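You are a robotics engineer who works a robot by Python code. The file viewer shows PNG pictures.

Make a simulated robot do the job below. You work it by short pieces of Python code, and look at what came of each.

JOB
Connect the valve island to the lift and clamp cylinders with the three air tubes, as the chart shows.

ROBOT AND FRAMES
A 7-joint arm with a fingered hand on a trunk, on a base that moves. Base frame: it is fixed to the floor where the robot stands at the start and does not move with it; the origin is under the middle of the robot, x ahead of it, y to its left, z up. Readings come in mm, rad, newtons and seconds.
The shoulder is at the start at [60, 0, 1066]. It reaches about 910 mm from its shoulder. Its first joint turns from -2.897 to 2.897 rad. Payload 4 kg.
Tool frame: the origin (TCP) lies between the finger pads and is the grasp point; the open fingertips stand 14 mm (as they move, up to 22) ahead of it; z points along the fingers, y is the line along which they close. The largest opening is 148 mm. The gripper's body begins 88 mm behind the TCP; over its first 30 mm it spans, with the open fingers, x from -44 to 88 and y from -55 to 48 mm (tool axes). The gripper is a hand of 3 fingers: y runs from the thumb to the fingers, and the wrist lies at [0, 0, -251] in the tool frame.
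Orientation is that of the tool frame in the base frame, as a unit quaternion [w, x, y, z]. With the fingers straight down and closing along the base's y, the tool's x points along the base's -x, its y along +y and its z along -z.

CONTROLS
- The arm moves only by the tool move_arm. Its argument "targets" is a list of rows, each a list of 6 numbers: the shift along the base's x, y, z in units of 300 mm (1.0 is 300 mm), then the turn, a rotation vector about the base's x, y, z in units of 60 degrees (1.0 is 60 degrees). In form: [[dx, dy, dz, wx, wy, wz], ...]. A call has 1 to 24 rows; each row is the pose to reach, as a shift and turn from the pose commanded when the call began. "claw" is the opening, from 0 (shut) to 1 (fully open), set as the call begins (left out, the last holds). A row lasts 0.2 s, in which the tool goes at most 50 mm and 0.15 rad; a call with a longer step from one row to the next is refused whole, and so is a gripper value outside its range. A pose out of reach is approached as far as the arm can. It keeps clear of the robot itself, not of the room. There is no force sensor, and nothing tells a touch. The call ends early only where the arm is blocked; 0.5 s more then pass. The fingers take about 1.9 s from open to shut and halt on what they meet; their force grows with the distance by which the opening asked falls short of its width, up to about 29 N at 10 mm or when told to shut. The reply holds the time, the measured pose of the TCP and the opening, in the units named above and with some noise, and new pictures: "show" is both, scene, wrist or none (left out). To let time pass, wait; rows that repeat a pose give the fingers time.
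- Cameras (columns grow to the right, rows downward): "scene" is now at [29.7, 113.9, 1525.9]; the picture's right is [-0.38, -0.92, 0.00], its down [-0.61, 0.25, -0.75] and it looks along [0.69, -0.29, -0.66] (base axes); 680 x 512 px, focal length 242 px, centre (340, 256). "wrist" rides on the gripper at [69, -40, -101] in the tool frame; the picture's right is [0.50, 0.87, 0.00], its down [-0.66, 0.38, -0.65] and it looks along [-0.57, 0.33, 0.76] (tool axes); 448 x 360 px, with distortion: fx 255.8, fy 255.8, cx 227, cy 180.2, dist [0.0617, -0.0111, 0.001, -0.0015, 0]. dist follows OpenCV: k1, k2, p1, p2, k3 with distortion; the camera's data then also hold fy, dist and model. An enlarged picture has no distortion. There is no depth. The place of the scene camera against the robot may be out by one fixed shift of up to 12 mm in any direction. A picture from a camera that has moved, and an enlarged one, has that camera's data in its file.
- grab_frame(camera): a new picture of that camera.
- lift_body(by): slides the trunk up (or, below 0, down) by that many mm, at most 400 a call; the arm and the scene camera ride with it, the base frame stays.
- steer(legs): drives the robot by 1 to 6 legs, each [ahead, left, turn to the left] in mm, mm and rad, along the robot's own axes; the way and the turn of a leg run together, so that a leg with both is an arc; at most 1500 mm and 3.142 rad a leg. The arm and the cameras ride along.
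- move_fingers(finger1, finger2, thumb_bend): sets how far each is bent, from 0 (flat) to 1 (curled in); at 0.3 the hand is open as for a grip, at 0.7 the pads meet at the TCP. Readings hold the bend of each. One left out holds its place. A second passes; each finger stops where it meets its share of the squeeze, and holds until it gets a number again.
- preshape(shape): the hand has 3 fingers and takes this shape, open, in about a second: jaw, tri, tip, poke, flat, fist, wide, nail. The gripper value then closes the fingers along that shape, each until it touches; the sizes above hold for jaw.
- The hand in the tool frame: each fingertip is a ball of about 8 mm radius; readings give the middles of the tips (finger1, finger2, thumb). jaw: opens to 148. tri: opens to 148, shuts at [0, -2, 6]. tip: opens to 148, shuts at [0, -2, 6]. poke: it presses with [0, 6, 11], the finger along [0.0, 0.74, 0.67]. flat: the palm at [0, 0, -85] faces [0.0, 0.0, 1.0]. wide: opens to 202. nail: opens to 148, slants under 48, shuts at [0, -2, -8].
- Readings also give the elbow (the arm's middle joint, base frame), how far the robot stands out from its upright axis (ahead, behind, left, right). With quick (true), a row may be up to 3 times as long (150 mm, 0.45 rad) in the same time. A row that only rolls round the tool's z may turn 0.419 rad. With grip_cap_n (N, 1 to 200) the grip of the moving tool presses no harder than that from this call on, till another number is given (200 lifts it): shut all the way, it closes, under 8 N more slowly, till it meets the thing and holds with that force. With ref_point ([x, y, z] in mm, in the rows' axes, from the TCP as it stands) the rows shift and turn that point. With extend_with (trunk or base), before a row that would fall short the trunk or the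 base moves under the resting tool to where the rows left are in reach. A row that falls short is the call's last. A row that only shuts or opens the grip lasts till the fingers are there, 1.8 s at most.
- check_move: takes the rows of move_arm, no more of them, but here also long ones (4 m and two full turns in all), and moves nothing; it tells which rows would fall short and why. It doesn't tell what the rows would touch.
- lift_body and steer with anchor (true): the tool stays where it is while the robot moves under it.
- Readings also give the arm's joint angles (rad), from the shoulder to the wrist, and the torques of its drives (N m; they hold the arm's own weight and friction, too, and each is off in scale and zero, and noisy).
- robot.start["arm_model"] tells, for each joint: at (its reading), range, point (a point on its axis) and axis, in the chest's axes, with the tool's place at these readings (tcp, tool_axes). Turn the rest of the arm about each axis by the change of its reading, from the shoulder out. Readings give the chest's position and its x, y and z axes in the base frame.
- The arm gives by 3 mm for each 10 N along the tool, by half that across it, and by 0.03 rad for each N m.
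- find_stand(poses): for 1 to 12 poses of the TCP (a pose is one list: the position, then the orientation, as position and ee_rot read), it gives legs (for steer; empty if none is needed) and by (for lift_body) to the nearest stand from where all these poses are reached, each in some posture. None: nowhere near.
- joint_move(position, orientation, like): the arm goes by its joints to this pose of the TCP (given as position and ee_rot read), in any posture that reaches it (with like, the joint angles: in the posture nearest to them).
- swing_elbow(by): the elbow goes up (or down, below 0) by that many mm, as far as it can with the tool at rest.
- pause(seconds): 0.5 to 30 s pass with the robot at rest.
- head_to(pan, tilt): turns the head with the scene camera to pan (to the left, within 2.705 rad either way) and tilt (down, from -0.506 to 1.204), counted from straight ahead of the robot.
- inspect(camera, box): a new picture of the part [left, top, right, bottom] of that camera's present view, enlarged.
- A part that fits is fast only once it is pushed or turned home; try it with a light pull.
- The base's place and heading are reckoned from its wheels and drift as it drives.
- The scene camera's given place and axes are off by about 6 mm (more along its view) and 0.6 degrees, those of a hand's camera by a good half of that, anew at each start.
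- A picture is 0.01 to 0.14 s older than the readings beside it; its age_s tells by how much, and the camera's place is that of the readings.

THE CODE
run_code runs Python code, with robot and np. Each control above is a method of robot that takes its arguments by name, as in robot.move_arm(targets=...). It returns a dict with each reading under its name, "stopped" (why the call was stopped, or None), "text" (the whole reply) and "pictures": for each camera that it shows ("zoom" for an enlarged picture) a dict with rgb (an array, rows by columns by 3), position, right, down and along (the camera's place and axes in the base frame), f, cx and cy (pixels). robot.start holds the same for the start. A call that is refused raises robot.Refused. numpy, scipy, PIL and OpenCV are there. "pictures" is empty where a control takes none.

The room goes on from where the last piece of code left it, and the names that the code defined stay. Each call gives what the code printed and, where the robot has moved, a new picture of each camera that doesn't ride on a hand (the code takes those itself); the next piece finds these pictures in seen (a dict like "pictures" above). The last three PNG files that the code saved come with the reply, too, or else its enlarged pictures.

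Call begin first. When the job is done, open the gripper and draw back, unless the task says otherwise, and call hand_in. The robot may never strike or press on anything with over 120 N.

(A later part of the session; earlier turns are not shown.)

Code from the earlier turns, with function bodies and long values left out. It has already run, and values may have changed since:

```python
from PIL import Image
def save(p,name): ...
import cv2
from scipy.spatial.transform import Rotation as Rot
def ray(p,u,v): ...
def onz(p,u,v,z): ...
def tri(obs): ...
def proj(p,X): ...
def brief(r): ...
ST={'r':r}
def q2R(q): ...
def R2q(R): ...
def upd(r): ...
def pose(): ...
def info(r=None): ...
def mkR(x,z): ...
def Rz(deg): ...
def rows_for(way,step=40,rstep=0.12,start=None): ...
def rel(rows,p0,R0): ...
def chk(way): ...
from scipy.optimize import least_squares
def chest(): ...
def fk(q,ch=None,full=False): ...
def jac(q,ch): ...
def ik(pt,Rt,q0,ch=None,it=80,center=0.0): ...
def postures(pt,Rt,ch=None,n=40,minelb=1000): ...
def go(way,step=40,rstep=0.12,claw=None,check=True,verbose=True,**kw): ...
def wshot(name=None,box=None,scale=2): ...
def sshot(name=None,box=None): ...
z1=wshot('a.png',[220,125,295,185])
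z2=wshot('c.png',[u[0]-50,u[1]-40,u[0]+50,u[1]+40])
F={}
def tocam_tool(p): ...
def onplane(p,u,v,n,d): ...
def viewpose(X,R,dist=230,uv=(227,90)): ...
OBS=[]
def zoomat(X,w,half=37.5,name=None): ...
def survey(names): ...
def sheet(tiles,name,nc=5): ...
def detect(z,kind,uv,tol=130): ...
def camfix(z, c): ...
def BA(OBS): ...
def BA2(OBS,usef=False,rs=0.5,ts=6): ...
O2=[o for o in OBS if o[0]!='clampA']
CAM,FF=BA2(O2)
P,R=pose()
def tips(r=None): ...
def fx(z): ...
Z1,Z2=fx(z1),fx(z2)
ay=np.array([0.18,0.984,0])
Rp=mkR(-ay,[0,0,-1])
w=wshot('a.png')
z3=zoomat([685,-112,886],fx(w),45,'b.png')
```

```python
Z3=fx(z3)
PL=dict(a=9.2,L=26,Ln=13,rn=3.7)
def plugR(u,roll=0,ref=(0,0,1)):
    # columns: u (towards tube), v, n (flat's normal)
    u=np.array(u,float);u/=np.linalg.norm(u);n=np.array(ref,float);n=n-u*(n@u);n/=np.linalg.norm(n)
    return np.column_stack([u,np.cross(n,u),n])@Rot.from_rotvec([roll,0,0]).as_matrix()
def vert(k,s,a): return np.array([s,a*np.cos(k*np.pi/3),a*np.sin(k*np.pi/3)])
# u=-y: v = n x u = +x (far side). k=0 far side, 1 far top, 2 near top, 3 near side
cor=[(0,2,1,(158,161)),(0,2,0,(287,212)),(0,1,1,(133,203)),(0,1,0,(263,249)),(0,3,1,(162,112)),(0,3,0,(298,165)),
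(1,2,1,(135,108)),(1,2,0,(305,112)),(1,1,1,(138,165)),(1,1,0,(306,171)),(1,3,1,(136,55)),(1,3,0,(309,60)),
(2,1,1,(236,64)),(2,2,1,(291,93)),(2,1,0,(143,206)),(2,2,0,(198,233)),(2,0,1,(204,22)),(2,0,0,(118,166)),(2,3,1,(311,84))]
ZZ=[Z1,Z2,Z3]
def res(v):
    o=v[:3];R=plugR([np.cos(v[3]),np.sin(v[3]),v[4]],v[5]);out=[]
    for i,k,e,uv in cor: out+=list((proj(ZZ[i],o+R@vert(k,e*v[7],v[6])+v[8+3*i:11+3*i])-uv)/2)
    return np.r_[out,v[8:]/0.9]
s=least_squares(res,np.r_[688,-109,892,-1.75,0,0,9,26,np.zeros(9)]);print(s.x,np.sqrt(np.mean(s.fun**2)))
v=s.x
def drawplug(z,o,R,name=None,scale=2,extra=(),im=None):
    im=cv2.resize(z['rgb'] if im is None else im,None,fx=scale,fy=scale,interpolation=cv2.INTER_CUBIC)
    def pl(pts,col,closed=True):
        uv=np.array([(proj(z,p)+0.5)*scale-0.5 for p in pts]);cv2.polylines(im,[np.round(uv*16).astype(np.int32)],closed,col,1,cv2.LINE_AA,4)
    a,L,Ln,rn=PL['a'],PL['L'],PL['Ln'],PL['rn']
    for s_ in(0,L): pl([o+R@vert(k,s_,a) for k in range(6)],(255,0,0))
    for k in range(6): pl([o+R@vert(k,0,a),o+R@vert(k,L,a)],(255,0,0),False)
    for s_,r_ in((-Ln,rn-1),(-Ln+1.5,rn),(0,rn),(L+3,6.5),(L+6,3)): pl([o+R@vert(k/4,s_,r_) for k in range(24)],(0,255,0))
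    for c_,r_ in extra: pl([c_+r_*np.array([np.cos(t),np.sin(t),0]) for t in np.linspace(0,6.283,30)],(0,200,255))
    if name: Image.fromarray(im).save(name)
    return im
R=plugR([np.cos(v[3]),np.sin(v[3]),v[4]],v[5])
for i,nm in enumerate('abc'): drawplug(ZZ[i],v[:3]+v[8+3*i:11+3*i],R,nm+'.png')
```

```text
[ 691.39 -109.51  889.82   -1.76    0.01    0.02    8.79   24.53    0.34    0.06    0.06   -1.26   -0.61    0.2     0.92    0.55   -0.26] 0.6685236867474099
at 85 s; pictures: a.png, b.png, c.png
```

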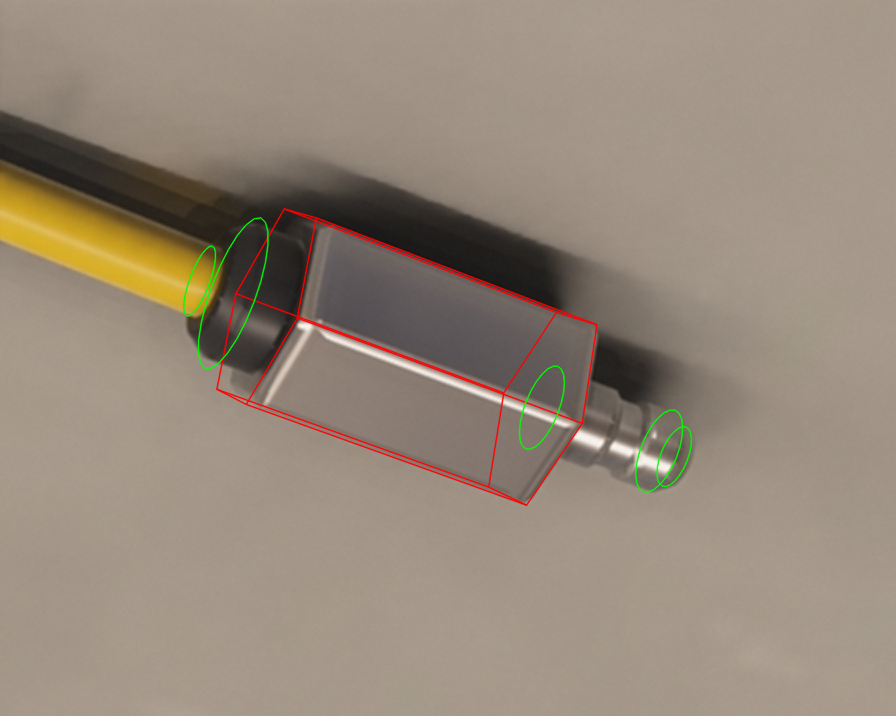

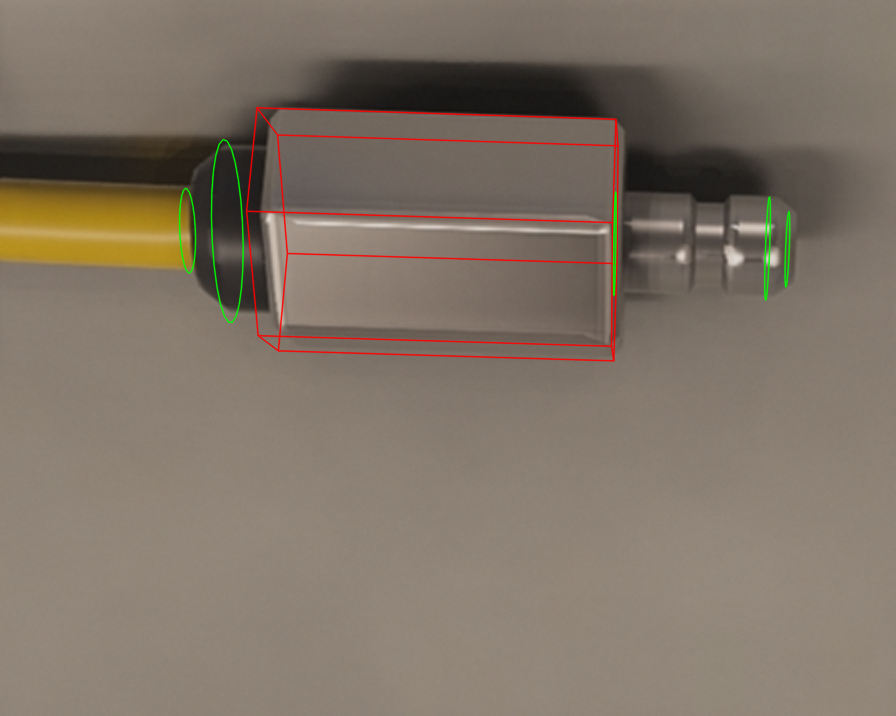

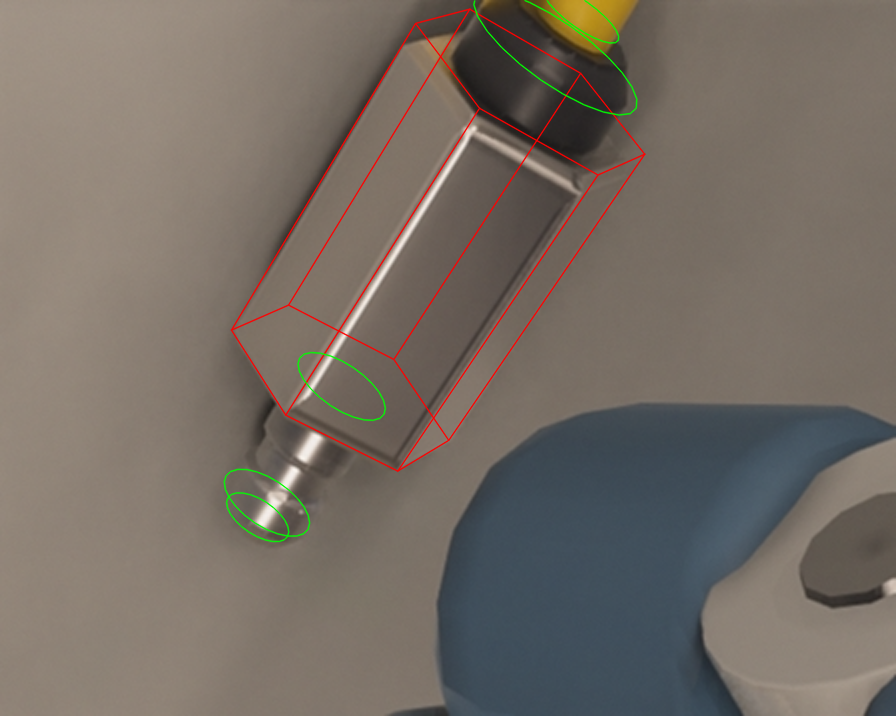

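```python
PL.update(a=9.1,L=25.6)
def mv(dp=(0,0,0),rv=(0,0,0),n=1,hold=0,**kw):
    dp=np.array(dp,float);rv=np.array(rv,float)
    n=max(n,int(np.ceil(np.linalg.norm(dp)/40)),int(np.ceil(np.linalg.norm(rv)/0.12)))
    rows=[list(map(float,np.r_[dp*i/n/300,rv*i/n/(np.pi/3)])) for i in range(1,n+1)]; rows+=[rows[-1]]*hold
    r=upd(robot.move_arm(targets=rows,**kw))
    if r['stopped']: print('STOPPED',r['stopped'])
    return r
def fing(f1=None,f2=None,t=None):
    a={k:v for k,v in dict(finger1=f1,finger2=f2,thumb_bend=t).items() if v is not None}
    r=upd(robot.move_fingers(**a)); return r
def line(r=None):
    r=r or ST['r']; print(r['position'],'fk',fk(np.array(r['joint angles']))[0].round(1),'tq',r['joint torques'],tips(r))
fing(0.71,0.71,0.5); print(tips())
o=np.array([691.5,-109.2,890]);u=np.array([-0.188,-0.982,0]);Rp=mkR(u,[0,0,-1])
Pg=o+u*17.5-Rp@np.array([0,-19,6]); print(Pg)
go([(Pg+[0,0,22],Rp)]); upd(robot.pause(seconds=0.5)); line()
w=fx(wshot('a.png')); z=fx(zoomat(o+u*10,w,50)); drawplug(z,o,plugR(u),'b.png');
```

```text
bend [0.7, 0.7, 0.5] r [ 7.6  8.3 45.4] z [5.6 5.3 5.6]
[ 669.55 -122.81  896.  ]
t 86.9 pos [670.2, -125.4, 915.6] x [-0.191, -0.982, -0.001] z [-0.004, 0.002, -1.0] open 34.2 stop None
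  J [-0.756, 1.328, -1.656, 1.787, 1.314, 1.6, 2.189] elbow [505.2, 154.9, 1149.6] base [166.2, -9.6, -0.103] chestz 1064.4
[668.9, -125.0, 917.1] fk [ 670.2 -123.6  916.3] tq [0.34, -15.28, -7.65, -1.68, -0.01, -0.03, 0.01] bend [0.7, 0.7, 0.5] r [ 7.6  8.3 45.4] z [5.6 5.3 5.6]
at 87 s; pictures: scene, a.png, b.png
```

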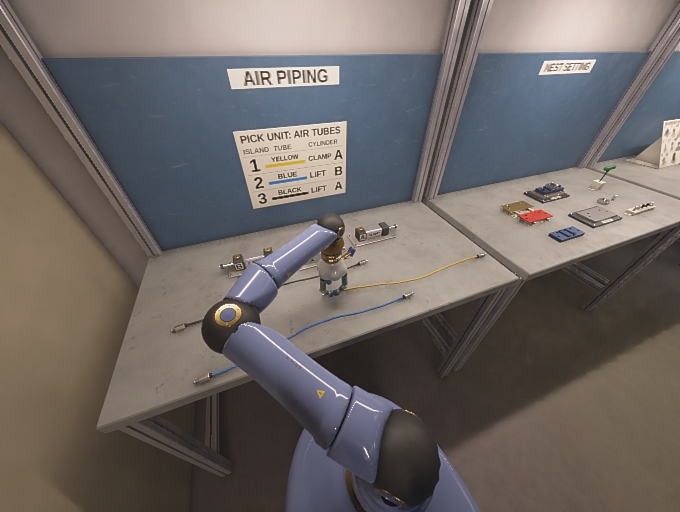

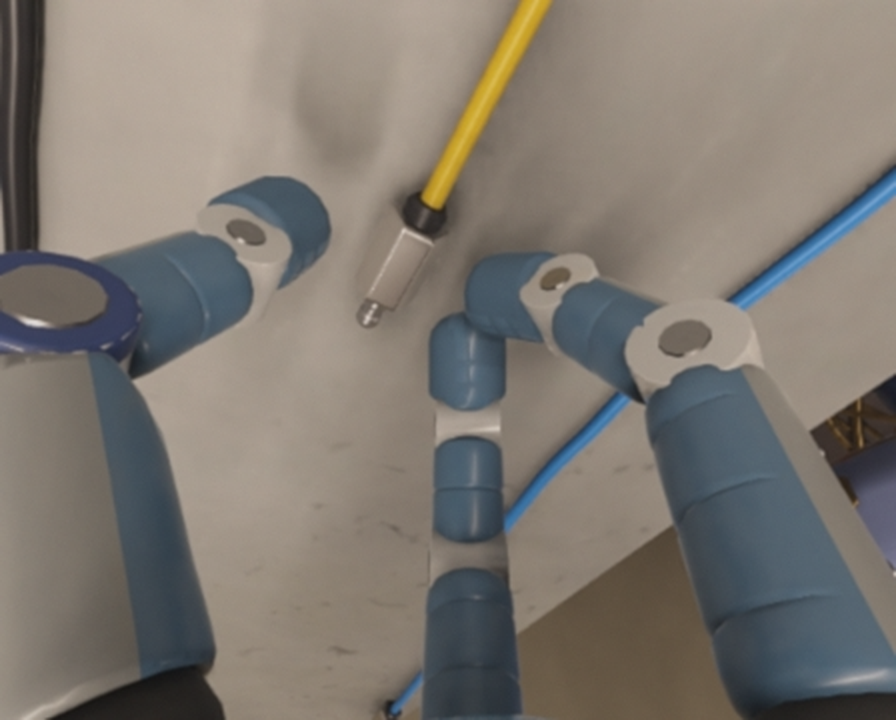

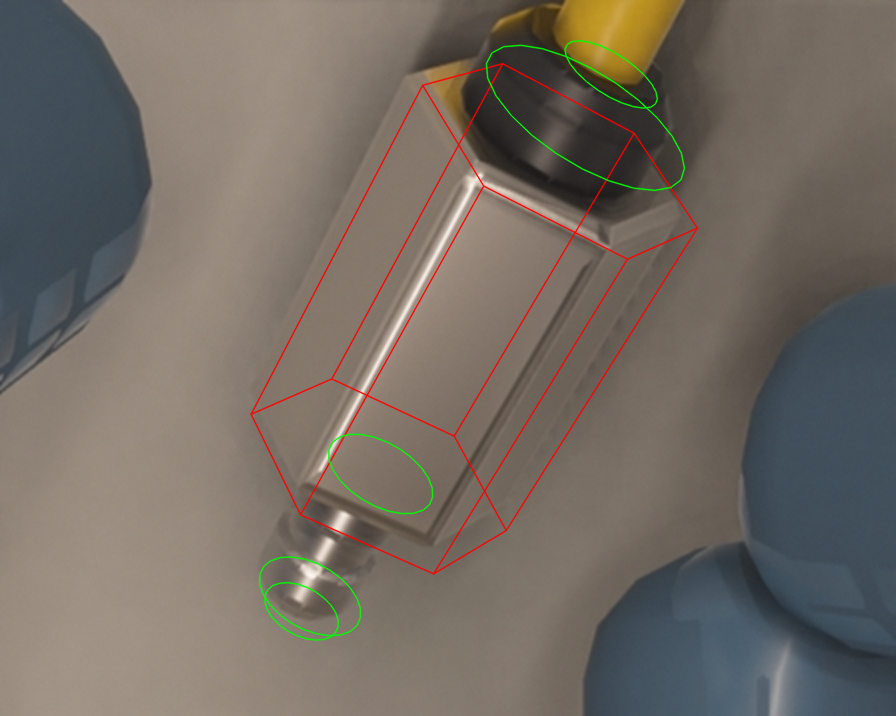

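```python
al=np.array([-0.567,0.3273,0.7559]);al/=np.linalg.norm(al);rt=np.array([0.5,0.866025,0]);dn=np.cross(al,rt)
def tw(z):
    q=dict(z);q.update(position=np.array([69.,-39.8,-101.]),right=rt,down=dn,along=al); return camfix(q,CAM)
def fitplug(z,pts,o0,R0,sc=2,so=(20,20,20),sr=(1,1,1),quiet=False):
    # pts: (k or 'tip'/'col', end(0/1), (u,v) in the saved picture). Corner points are those of the chamfered body
    def unpack(v): return o0+v[:3],R0@Rot.from_rotvec(v[3:]).as_matrix()
    def P(k,e):
        if k=='ax': return np.array([e,0,0.])
        return vert(k,0.55+e*24.5,8.8)
    def res(v):
        o,R=unpack(v)
        return np.r_[np.concatenate([(proj(z,o+R@P(k,e))-((np.array(uv)+0.5)/sc-0.5))/2 for k,e,uv in pts]),v[:3]/so,v[3:]/sr]
    s=least_squares(res,np.zeros(6),x_scale=[1,1,1,.05,.05,.05]);o,R=unpack(s.x);sd=np.sqrt(np.diag(np.linalg.pinv(s.jac.T@s.jac)))
    if not quiet: print('o',o,'u',R[:,0].round(3).tolist(),'n',R[:,2],'tip',o-R[:,0]*PL['Ln'],'sd',sd[:3],np.degrees(sd[3:]),'rms',np.sqrt(np.mean(s.fun[:-6]**2)).round(2))
    return o,R
zt=tw(z)
R0=plugR([1,0,0],ref=(0,0,-1))
ot,Rt=fitplug(zt,[(1,1,(476,172)),(2,1,(608,243)),(1,0,(303,485)),(2,0,(432,543)),(0,1,(408,76)),(3,1,(677,213)),(0,0,(248,388))],np.array([-17.5,-19,28]),R0,sr=(0.02,0.01,0.1))
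drawplug(zt,ot,Rt,'a.png');
```

```text
o [-19.41 -18.63  28.55] u [1.0, -0.006, -0.001] n [-0.    0.01 -1.  ] tip [-32.41 -18.55  28.56] sd [0.55 0.22 0.92] [0.82 0.5  0.42] rms 0.61
at 87 s; pictures: a.png
```

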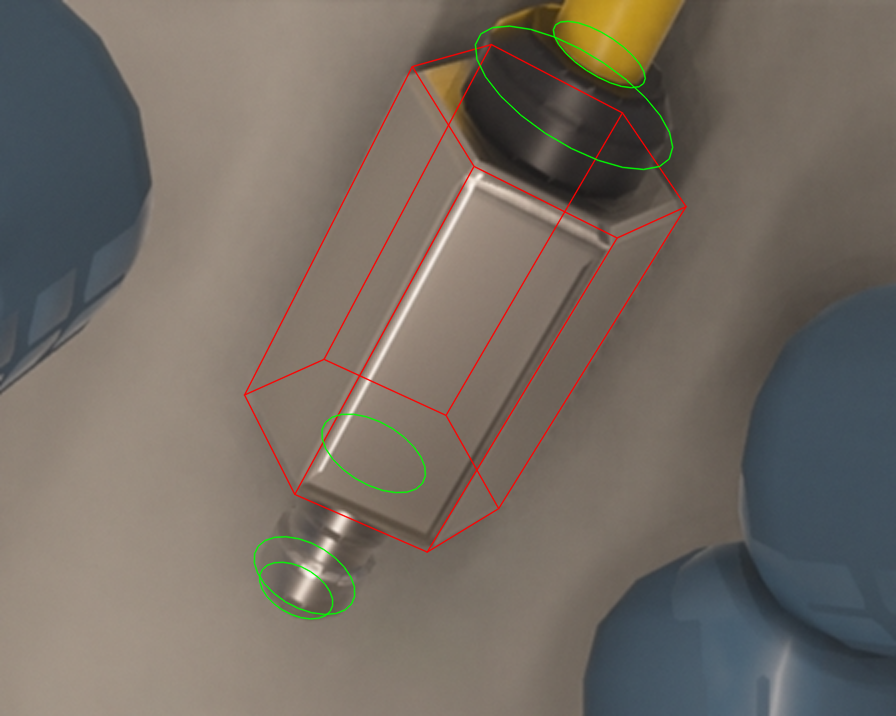

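```python
P,R=pose()
mv(R@[-2,0,0]+[0,0,-15]); line()
def wrench(r,t0):
    q=np.array(r['joint angles']);p,R_,J,_=jac(q,chest());Jv=J[:3]*0.3
    return np.linalg.lstsq(Jv.T[:4],(np.array(r['joint torques'])-t0)[:4],rcond=None)[0]
t0=np.array(ST['r']['joint torques']);D=15
for i in range(13):
    r=mv([0,0,-1]);D+=1; f=wrench(r,t0); print(D,f,end=' ');line()
    if f[2]<-5: break
w=wshot('a.png')
```

```text
[671.4, -121.4, 901.9] fk [ 672.3 -121.   901.7] tq [-0.21, -15.1, -7.35, -1.22, 0.08, -0.13, 0.05] bend [0.7, 0.7, 0.5] r [ 7.6  8.3 45.4] z [5.6 5.3 5.6]
16 [-0.17 -0.12  1.86] [669.7, -121.3, 900.5] fk [ 671.3 -121.7  901.5] tq [-0.01, -15.8, -7.85, -1.29, 0.0, -0.12, -0.04] bend [0.7, 0.7, 0.5] r [ 7.6  8.3 45.4] z [5.6 5.3 5.6]
17 [ 1.28 -0.85 -0.54] [669.9, -121.2, 900.4] fk [ 671.1 -121.3  900.8] tq [-0.07, -14.86, -7.58, -1.46, 0.08, -0.13, 0.04] bend [0.7, 0.7, 0.5] r [ 7.6  8.3 45.4] z [5.6 5.3 5.6]
18 [ 0.01 -0.78  0.61] [670.2, -120.8, 899.6] fk [ 671.7 -121.   900.1] tq [0.15, -15.22, -7.72, -1.18, 0.03, -0.13, 0.0] bend [0.7, 0.7, 0.5] r [ 7.6  8.3 45.4] z [5.6 5.3 5.6]
19 [ 0.05 -0.82  0.53] [670.6, -120.7, 898.2] fk [ 671.4 -121.5  899. ] tq [0.11, -15.11, -7.77, -1.18, 0.02, -0.11, -0.01] bend [0.7, 0.7, 0.5] r [ 7.6  8.3 45.4] z [5.6 5.3 5.6]
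20 [ 0.17 -0.83  0.75] [671.9, -120.3, 897.3] fk [ 671.7 -120.5  897. ] tq [0.13, -15.23, -7.83, -1.23, 0.03, -0.1, -0.02] bend [0.7, 0.7, 0.5] r [ 7.6  8.3 45.4] z [5.6 5.3 5.6]
21 [ 1.03 -1.21  0.35] [671.9, -120.3, 897.3] fk [ 671.6 -120.5  897. ] tq [0.28, -15.3, -7.75, -1.41, 0.01, -0.07, -0.02] bend [0.7, 0.7, 0.5] r [ 7.6  8.3 45.4] z [5.6 5.3 5.6]
22 [-0.1  -0.88  0.55] [670.4, -121.6, 895.6] fk [ 671.7 -120.5  896. ] tq [0.19, -15.15, -7.73, -1.13, 0.03, -0.1, 0.0] bend [0.7, 0.7, 0.5] r [ 7.6  8.3 45.4] z [5.6 5.3 5.6]
23 [-1.66  0.19  1.51] [670.8, -120.8, 894.9] fk [ 672.2 -120.6  895.6] tq [-0.07, -15.41, -7.64, -0.86, -0.08, -0.15, -0.04] bend [0.7, 0.7, 0.5] r [ 7.6  8.3 45.4] z [5.6 5.3 5.6]
24 [-1.11 -0.79 -1.51] [671.3, -121.2, 894.0] fk [ 671.8 -120.9  894.7] tq [0.31, -14.52, -6.84, -0.7, -0.25, -0.06, -0.02] bend [0.7, 0.7, 0.5] r [ 7.6  8.3 43.6] z [5.6 5.3 5.2]
25 [ 0.33 -0.22 -1.92] [669.8, -120.5, 894.9] fk [ 671.  -121.1  894.7] tq [-0.1, -14.65, -6.69, -1.16, 0.22, -0.31, -0.05] bend [0.7, 0.7, 0.5] r [ 7.6  7.5 43.6] z [5.6 5.2 5.2]
26 [ 2.29 -2.12 -7.43] [669.3, -120.5, 894.7] fk [ 671.  -120.8  894.7] tq [0.52, -13.12, -5.36, -1.14, 0.19, -0.14, 0.02] bend [0.71, 0.7, 0.48] r [ 7.6  7.5 47.4] z [5.6 5.2 4.8]
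at 93 s; pictures: scene, a.png
```

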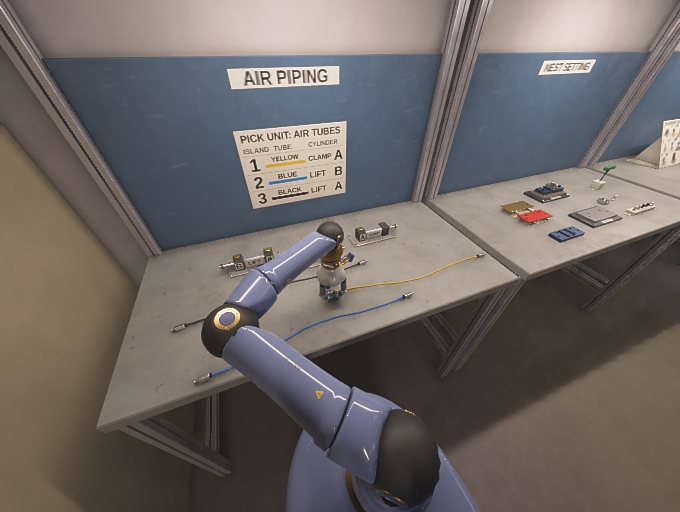

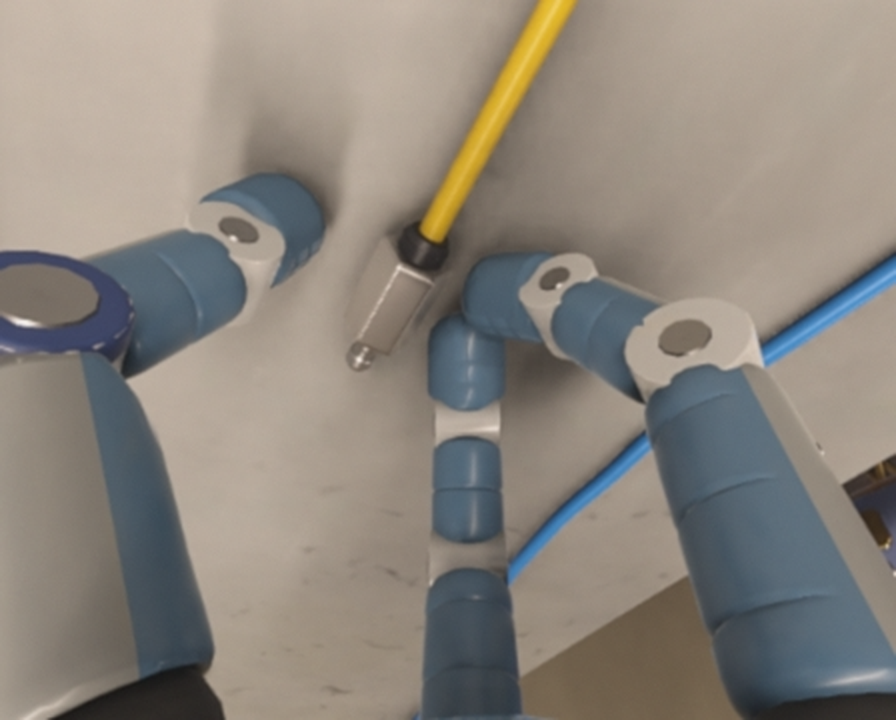

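```python
mv([0,0,3.0]);line()
P,R=pose(); yv=R[:,1].copy();yv[2]=0
mv(-yv*4.5);line()
fing(t=0.56);print(tips()); wshot('a.png')
fing(t=0.75);print(tips()); upd(robot.pause(seconds=0.5));line(); print(ST['r']['text'])
w=wshot('b.png'); z=zoomat([-5,-13,6],tw(w),50,'c.png')
```

```text
[670.3, -121.4, 895.7] fk [ 671.2 -120.9  895.5] tq [0.02, -14.76, -7.28, -1.01, 0.06, -0.08, -0.01] bend [0.7, 0.7, 0.5] r [ 7.1  6.6 45.1] z [5.6 6.2 6.2]
[674.4, -122.3, 895.4] fk [ 675.3 -121.9  894.7] tq [0.5, -14.61, -6.99, -1.51, 0.15, -0.22, 0.0] bend [0.7, 0.7, 0.5] r [ 6.9  8.2 45.1] z [4.8 5.1 6.2]
bend [0.7, 0.7, 0.56] r [ 6.9  7.9 32.1] z [4.8 5.6 4.6]
bend [0.71, 0.71, 0.68] r [ 7.3  6.7 23.5] z [ 4.7  5.1 12.2]
[673.8, -122.1, 900.6] fk [ 675.3 -121.2  900.2] tq [0.32, -10.69, -2.5, 0.08, -0.75, 0.34, -0.02] bend [0.71, 0.71, 0.67] r [ 7.3  7.3 24.3] z [ 4.7  4.2 11.9]
time_s: 97.8
position: [673.8, -122.1, 900.6]
ee_rot: [0.004, -0.636, 0.772, -0.005]
opening: 13.0
shape: fingers
bend: [0.71, 0.71, 0.67]
fingertips: [[6.3, 3.6, 4.7], [-6.5, 3.3, 4.2], [-0.5, -24.3, 11.9]]
joint angles: [-0.763, 1.351, -1.63, 1.798, 1.353, 1.569, 2.19]
joint torques: [0.32, -10.69, -2.5, 0.08, -0.75, 0.34, -0.02]
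elbow: [505.9, 160.0, 1138.8]
trunk travel left (down, up): [-501.0, 89.0]
robot x, y, heading: [166.2, -9.6, -0.103]
stands out: [577.0, 315.0, 311.0, 272.0]
chest position: [164.7, -7.8, 1064.3]
chest axes: [[0.995, -0.1002, 0.0007], [0.1002, 0.995, -0.0002], [-0.0007, 0.0003, 1.0]]
head pan, tilt: [-0.391, 0.726]
at 98 s; pictures: scene, a.png, b.png, c.png
```

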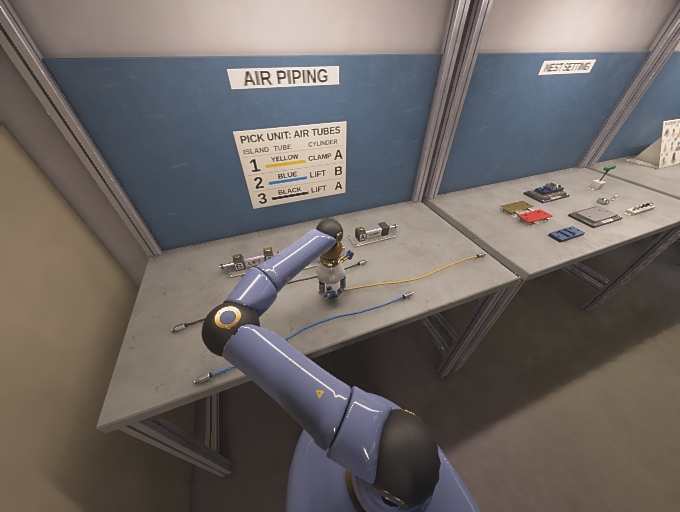

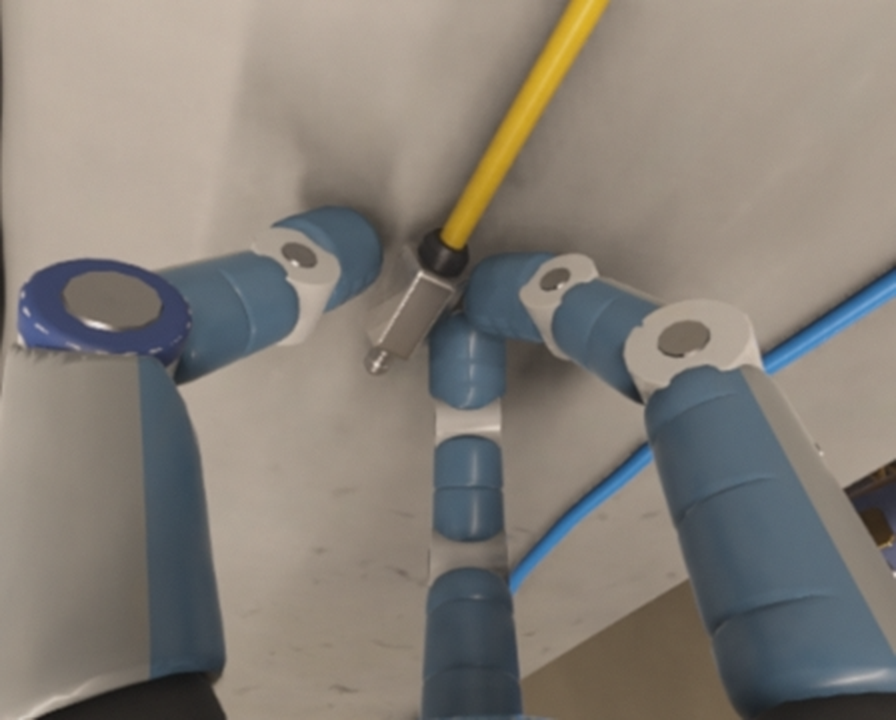

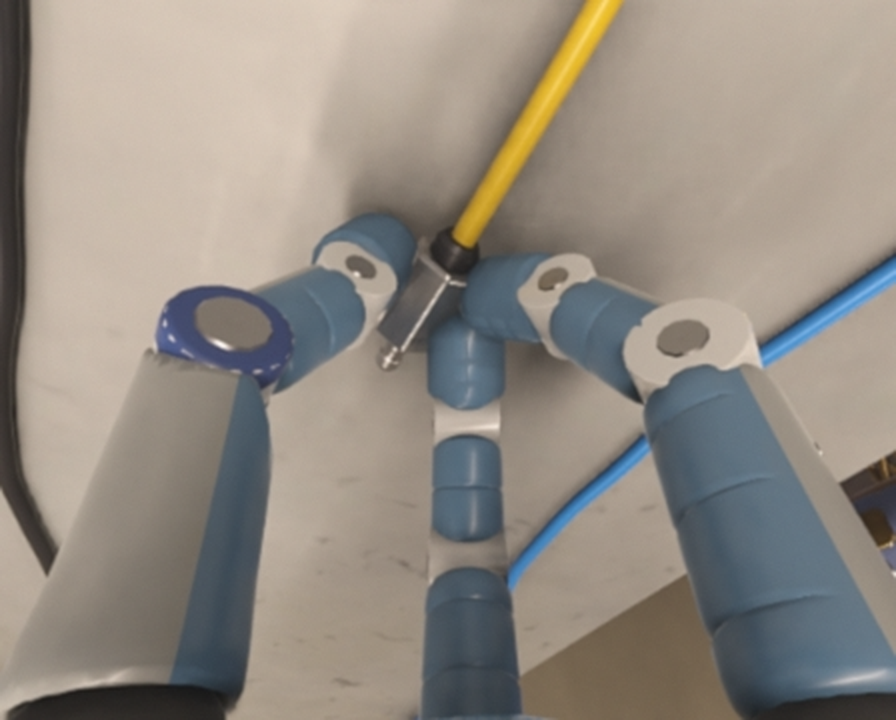

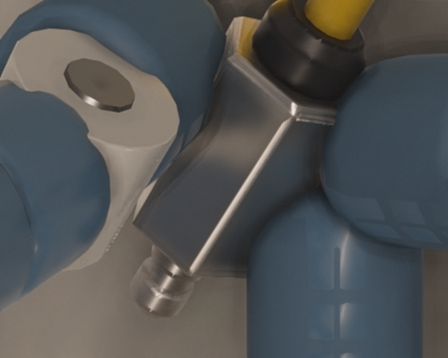

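```python
mv([0,0,8],n=3);line()
mv([0,0,30],n=4);line()
w=wshot('b.png'); z=zoomat([-5,-13,6],tw(w),50); Image.fromarray(z['rgb']).resize((896,716),Image.BICUBIC).save('c.png')
sshot('a.png',[300,260,370,312]);
```

```text
[675.0, -121.2, 902.2] fk [ 674.9 -121.   902.9] tq [0.59, -15.47, -7.82, -1.76, -0.13, -0.03, 0.0] bend [0.69, 0.68, 0.69] r [10.4  9.5 19.2] z [ 5.5  7.1 11.9]
[674.4, -122.8, 932.2] fk [ 674.2 -122.7  931.7] tq [0.48, -15.89, -7.84, -1.92, -0.07, 0.03, 0.03] bend [0.7, 0.71, 0.7] r [ 7.7  7.3 22.1] z [ 5.5  4.5 13.5]
at 100 s; pictures: scene, b.png, c.png, a.png
```

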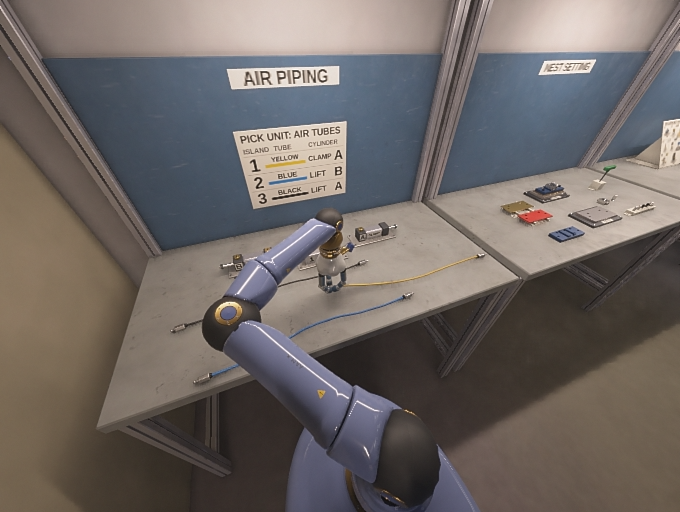

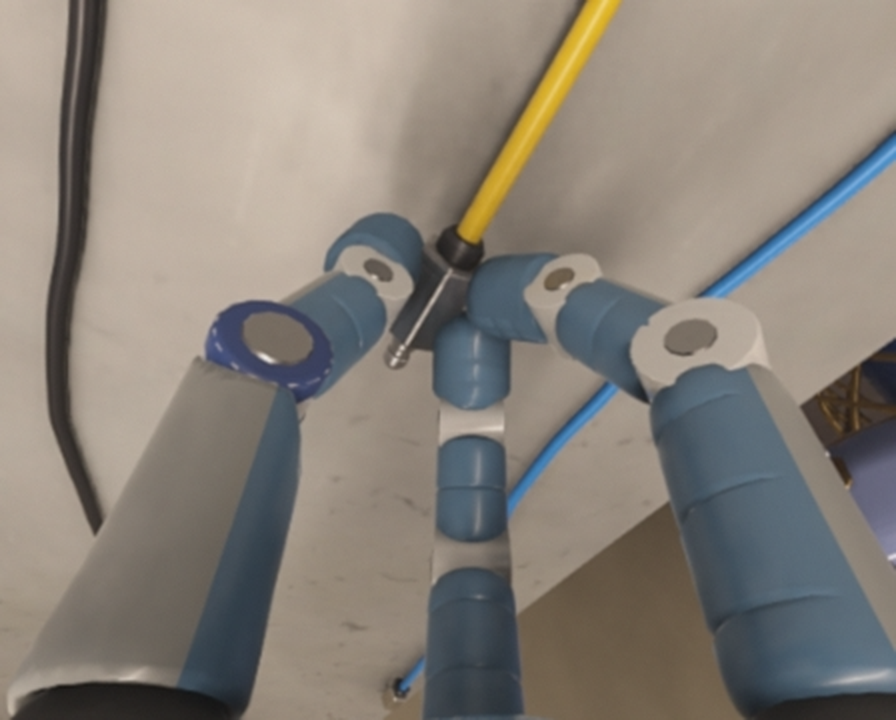

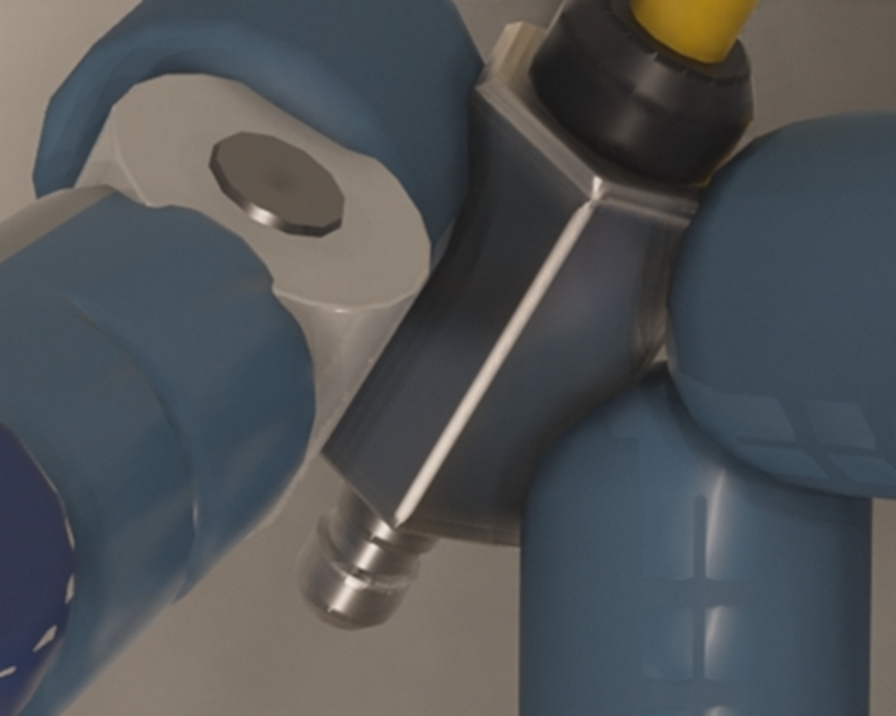

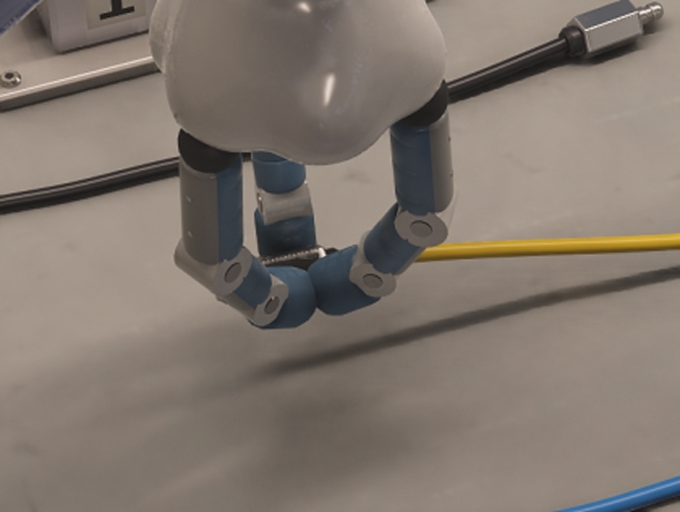

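```python
zt=tw(z)
oh,Rh=fitplug(zt,[(1,1,(598,190)),(1,0,(398,522)),(0,1,(482,92)),(0,0,(326,455)),(5,1,(508,28))],np.array([-17.5,-12,6]),plugR([1,0,0],np.pi/6,ref=(0,0,-1)),so=(5,2,2),sr=(0.3,0.2,0.2))
drawplug(zt,oh,Rh,'a.png')
def insR(u_t,az):
    # tool orientation that stands the plug upright, tool z heading az (deg)
    G=mkR(u_t,[0,0,1]); w=np.array([0,0,1.])-u_t*u_t[2];w/=np.linalg.norm(w);G=np.column_stack([u_t,np.cross(w,u_t),w])
    h=np.array([np.cos(np.radians(az)),np.sin(np.radians(az)),0]);Z=np.array([0,0,1.])
    return np.column_stack([Z,np.cross(h,Z),h])@G.T
Ri=insR(Rh[:,0],-42); tip_t=oh-Rh[:,0]*13
Pi=F['p1']-Ri@tip_t; print(Pi,Ri)
P,R=pose()
way=[(P+[0,0,70],R),([760,-90,1040],insR(Rh[:,0],-70)),(Pi+[0,0,50],Ri),(Pi+[0,0,-14],Ri)]
rows=rows_for(way,60,0.2);print(len(rows));print(robot.check_move(targets=rel(rows,P,R))['text'])
def simpath(rows,q=None,ch=None):
    q=np.array(ST['r']['joint angles']) if q is None else q
    for p,R in rows:
        q,e,pts=ik(p,R,q,ch,center=0.05); print(q,round(e,3),'elb',pts[3].round(),'wr',pts[5].round())
simpath(rows[::2]+rows[-1:])
```

```text
o [-15.59  -8.22  10.68] u [0.995, -0.075, 0.07] n [ 0.09  0.32 -0.94] tip [-28.52  -7.25   9.78] sd [0.64 0.28 0.88] [1.2  0.89 0.82] rms 2.39
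[ 858.49 -129.67  970.  ] [[-0.1  -0.66  0.74]
 [-0.01 -0.74 -0.67]
 [ 0.99 -0.07  0.07]]
16
every row is in reach
fingertips at the last pose, as now bent (base frame): [[859.0, -136.0, 963.0], [860.0, -136.0, 950.0], [884.0, -122.0, 959.0]]
[-0.76  1.2  -1.68  1.71  1.19  1.62  2.25] 0.0 elb [ 495.  148. 1189.] wr [ 676. -122. 1218.]
[-0.86  1.19 -1.76  1.68  1.08  1.53  2.31] 0.0 elb [ 474.  174. 1197.] wr [ 679.  -73. 1253.]
[-1.04  1.35 -1.84  1.72  1.01  1.32  2.38] 0.0 elb [ 446.  228. 1148.] wr [ 681.   18. 1228.]
[-1.16  1.56 -1.87  1.75  0.95  1.13  2.46] 0.0 elb [ 420.  262. 1079.] wr [ 679.   90. 1176.]
[-1.23  1.8  -1.88  1.76  0.85  0.95  2.59] 0.0 elb [ 398.  269. 1000.] wr [ 676.  134. 1103.]
[-1.24  2.04 -1.89  1.75  0.7   0.81  2.78] 0.0 elb [383. 249. 922.] wr [ 675.  145. 1023.]
[-1.2   1.94 -1.71  1.84  0.93  0.27  2.58] 0.0 elb [400. 251. 948.] wr [ 669.   79. 1009.]
[-1.13  1.8  -1.49  1.83  1.09 -0.12  2.37] 0.0 elb [424. 247. 985.] wr [673.  38. 971.]
[-1.14  1.94 -1.51  1.8   1.29 -0.05  2.3 ] 0.0 elb [415. 237. 942.] wr [673.  38. 939.]
at 100 s; pictures: scene, a.png
```

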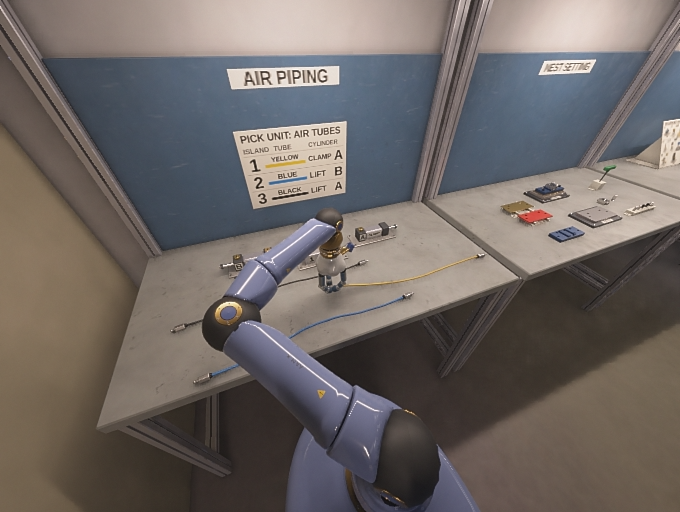

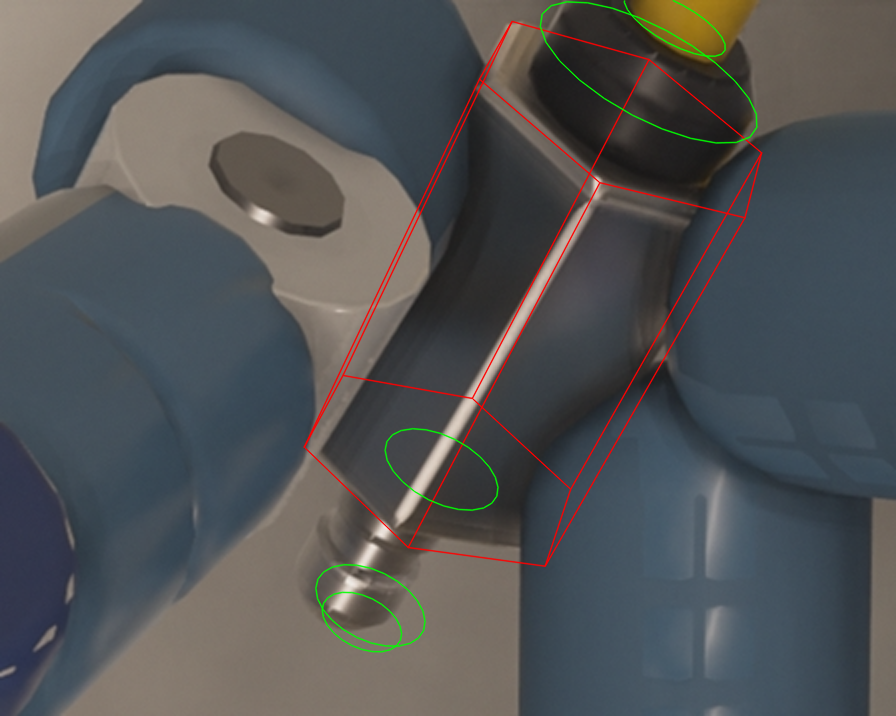

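```python
PL.update(a=9.1,L=26,Ln=13,rn=3.6)
def sd_nip(X):  # plug frame; nipple with rounded chamfer
    s=-X[...,0];r=np.hypot(X[...,1],X[...,2])
    return np.maximum.reduce([r-3.6,s-13,((r-3.6)*2+(s-11)*1.15)/np.hypot(2,1.15),-s])
def sd_col(X):
    s=X[...,0];r=np.hypot(X[...,1],X[...,2])
    return np.maximum.reduce([r-6,26-s,s-31.7,((r-6)*2.7+(s-29)*2)/np.hypot(2.7,2)])
def fit2(views,o0,R0,so=(5,3,3),sr=(0.4,0.2,0.2),quiet=False,shift=0):
    # views: list of (picture, scale, constraints)
    def unpack(v): return o0+v[:3],R0@Rot.from_rotvec(v[3:6]).as_matrix()
    def V(k,e): return vert(k,0.55+e*24.9,8.85)
    def res(v):
        o,R=unpack(v);out=[]
        for iv,(z,sc,cons) in enumerate(views):
            if iv and shift: z=dict(z);z['position']=z['position']+v[6:9]
            dep=(o-z['position'])@z['along'];mm=dep/z['f'];sg=max(1.5*mm*(1 if mm<0.3 else 0.35),0.12)
            for c in cons:
                uv=(np.array(c[-1])+0.5)/sc-0.5
                co,d=ray(z,*uv);co=R.T@(co-o);d=R.T@d
                def ld(A,B):
                    n=np.cross(d,B-A);return (co-A)@n/np.linalg.norm(n)
                if c[0]=='v': out+=list((proj(z,o+R@V(c[1],c[2]))-uv)*mm/sg/1.5)
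                elif c[0]=='r': out.append(ld(V(c[1],0),V(c[1],1))/sg)
                elif c[0]=='e': out.append(ld(V(c[1],c[2]),V(c[1]+1,c[2]))/sg)
                elif c[0]=='ax': out+=list((proj(z,o+R@np.array([c[1],0,0]))-uv)*mm/sg/1.5)
                elif c[0]=='al': out.append(ld(np.zeros(3),np.array([1.,0,0]))/sg)
                else:
                    t=-(co@d)+np.linspace(-40,40,3201);X=co+t[:,None]*d
                    out.append((sd_nip if c[0]=='n' else sd_col)(X).min()/sg)
        return np.r_[out,v[:3]/so,v[3:6]/sr,v[6:9]/(shift or 1)]
    s=least_squares(res,np.zeros(9),x_scale=[1,1,1,.05,.05,.05,1,1,1],diff_step=None,jac=lambda v:np.array([(res(v+h)-res(v-h))/2/h.sum() for h in np.diag([.05]*3+[.002]*3+[.05]*3)]).T,loss='soft_l1',f_scale=2)
    o,R=unpack(s.x);sd=np.sqrt(np.diag(np.linalg.pinv(s.jac.T@s.jac)))
    if not quiet: print('o',o,'u',R[:,0].round(3).tolist(),'n',R[:,2],'tip',o-R[:,0]*13,'sd',sd[:3],np.degrees(sd[3:6]),'shift',s.x[6:],'\n res',s.fun[:-9].round(1))
    return o,R
def drawplug(z,o,R,name=None,scale=2,extra=(),im=None):
    im=cv2.resize(z['rgb'] if im is None else im,None,fx=scale,fy=scale,interpolation=cv2.INTER_CUBIC)
    def pl(pts,col,closed=True):
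        uv=np.array([(proj(z,p)+0.5)*scale-0.5 for p in pts]);cv2.polylines(im,[np.round(uv*16).astype(np.int32)],closed,col,1,cv2.LINE_AA,4)
    if o is not None:
        for s_ in(0.4,25.6): pl([o+R@vert(k,s_,8.95) for k in range(6)],(255,0,0))
        for k in range(6): pl([o+R@vert(k,0.4,8.95),o+R@vert(k,25.6,8.95)],(255,0,0),False)
        for s_,r_ in((-13,2.45),(-11,3.6),(0,3.6),(29,6),(31.7,4)): pl([o+R@vert(k/4,s_,r_) for k in range(24)],(0,255,0))
    for c_,r_ in extra: pl([c_+r_*np.array([np.cos(t),np.sin(t),0]) for t in np.linspace(0,6.283,30)],(0,200,255))
    if name: Image.fromarray(im).save(name)
    return im
cons=[('v',1,1,(598,190)),('v',1,0,(398,524)),('v',0,1,(482,92)),('v',5,1,(508,28)),('r',1,(500,350)),('e',0,0,(326,457)),('e',1,0,(515,541)),('e',1,1,(690,210)),
('n',(298,575)),('n',(350,629)),('n',(405,598)),('n',(320,617)),('n',(383,622)),('c',(752,105)),('c',(531,65)),('c',(745,55))]
oh,Rh=fit2([(zt,2,cons)],np.array([-17.5,-9,7]),plugR([1,0,0],np.pi/6,ref=(0,0,-1)))
drawplug(zt,oh,Rh,'a.png');
```

```text
o [-16.05  -9.28  11.83] u [0.999, -0.031, 0.042] n [ 0.05  0.35 -0.93] tip [-29.03  -8.88  11.29] sd [0.58 0.25 0.74] [0.95 0.53 0.51] shift [0. 0. 0.] 
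 res [ 0.5 -0.1 -0.1  0.8  0.5 -2.1  0.9 -1.5 -1.   0.3 -1.2 -0.6  0.4 -0.  -0.1 -0.2  0.7  1.1 -0.5  0.9]
at 100 s; pictures: a.png
```

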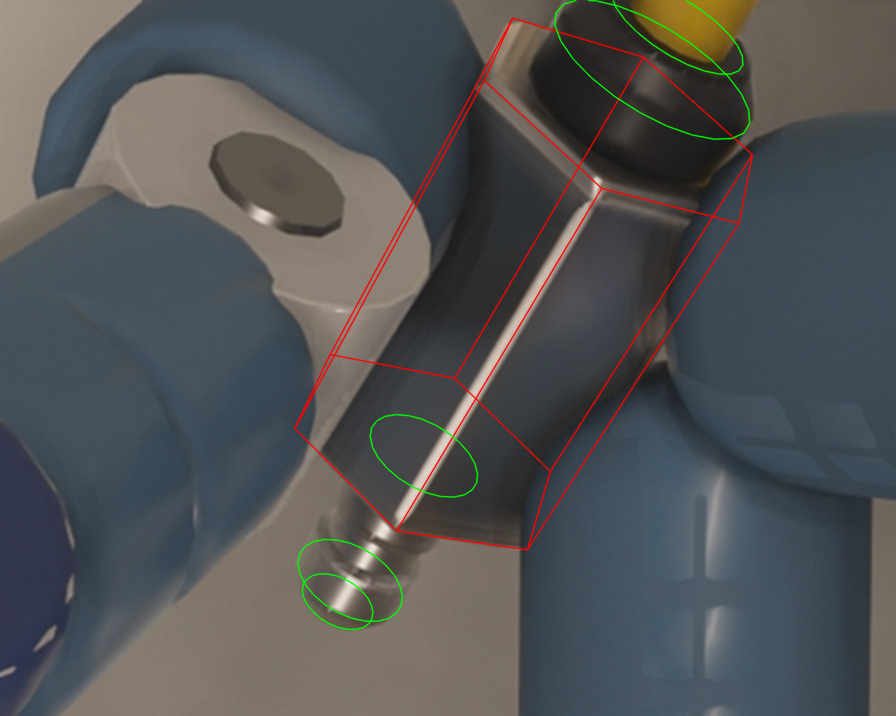

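```python
def family(P,R,ch=None,q0=None,n=60):
    out=postures(P,R,ch,n=n,minelb=950)
    out=[o for o in out if o[0][1]>0]
    out.sort(key=lambda t:(t[0][5]>0,t[0][2])); last=None
    for q,pts in out:
        if last is None or np.abs(q-last).max()>0.25: print(q,'elb',pts[3].round(),'wr',pts[5].round()); last=q
tip_t=oh-Rh[:,0]*13
for az in (-42,-30):
    Ri=insR(Rh[:,0],az);Pi=F['p1']-Ri@tip_t;print(az,Pi);family(Pi,Ri)
sshot('a.png',[170,170,400,400]);
```

```text
-42 [ 857.65 -129.45  971.1 ]
[-1.14  1.82 -1.48  1.83  1.01 -0.1   2.43] elb [422. 247. 978.] wr [672.  38. 961.]
[-0.91  1.22 -0.92  1.83  1.21 -0.73  1.69] elb [ 470.  199. 1159.] wr [671.  38. 961.]
[-0.62  0.99 -0.51  1.83  1.06 -1.06  1.5 ] elb [ 494.  118. 1222.] wr [671.  38. 961.]
[-0.33  0.91 -0.14  1.83  0.93 -1.27  1.35] elb [ 508.   46. 1242.] wr [671.  38. 961.]
[-0.02  0.93  0.24  1.83  0.78 -1.47  1.18] elb [ 516.  -28. 1239.] wr [671.  38. 961.]
[ 0.19  1.    0.52  1.83  0.64 -1.59  1.03] elb [ 518.  -84. 1220.] wr [671.  38. 961.]
[ 0.43  1.17  0.86  1.83  0.4  -1.74  0.78] elb [ 515. -152. 1173.] wr [671.  38. 961.]
[-1.14  1.89 -1.53  1.83 -2.86  0.05  0.07] elb [418. 242. 958.] wr [671.  38. 961.]
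[-0.57  0.97 -0.45  1.83 -2.1   1.1  -1.67] elb [ 497.  106. 1227.] wr [672.  38. 961.]
[-0.23  0.91 -0.01  1.83 -2.26  1.34 -1.85] elb [ 511.   21. 1243.] wr [672.  38. 961.]
[ 0.14  0.98  0.45  1.83 -2.47  1.56 -2.07] elb [ 518.  -70. 1226.] wr [672.  38. 961.]
[ 0.35  1.1   0.74  1.83 -2.64  1.69 -2.26] elb [ 517. -128. 1194.] wr [672.  38. 961.]
[ 0.51  1.28  0.99  1.82 -2.86  1.78 -2.49] elb [ 511. -179. 1143.] wr [672.  38. 961.]
-30 [ 857.77 -132.76  971.1 ]
[-1.    1.44 -1.17  1.96  0.71 -0.68  2.39] elb [ 460.  228. 1094.] wr [641.  -7. 961.]
[-0.87  1.22 -0.95  1.96  0.74 -0.86  2.11] elb [ 477.  189. 1162.] wr [641.  -8. 961.]
[-0.59  0.98 -0.57  1.96  0.7  -1.1   1.78] elb [ 496.  108. 1228.] wr [641.  -8. 961.]
[-0.    0.87  0.13  1.96  0.52 -1.38  1.36] elb [ 505.  -37. 1255.] wr [641.  -8. 961.]
[ 0.22  0.92  0.4   1.96  0.42 -1.47  1.19] elb [ 503.  -91. 1243.] wr [641.  -8. 961.]
[ 0.57  1.14  0.85  1.96  0.19 -1.59  0.82] elb [ 490. -189. 1185.] wr [641.  -8. 961.]
[ 0.77  1.44  1.17  1.96 -0.06 -1.61  0.45] elb [ 468. -249. 1094.] wr [641.  -8. 961.]
[-1.1   1.8  -1.43  1.96 -2.7   0.46 -0.14] elb [432. 241. 983.] wr [641.  -8. 961.]
[-0.63  1.   -0.62  1.96 -2.44  1.07 -1.32] elb [ 494.  117. 1223.] wr [641.  -7. 961.]
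[-0.2   0.87 -0.1   1.96 -2.56  1.3  -1.65] elb [ 504.   10. 1255.] wr [641.  -7. 961.]
[ 0.27  0.94  0.46  1.96 -2.74  1.49 -1.99] elb [ 502. -104. 1239.] wr [641.  -7. 961.]
at 100 s; pictures: a.png
```

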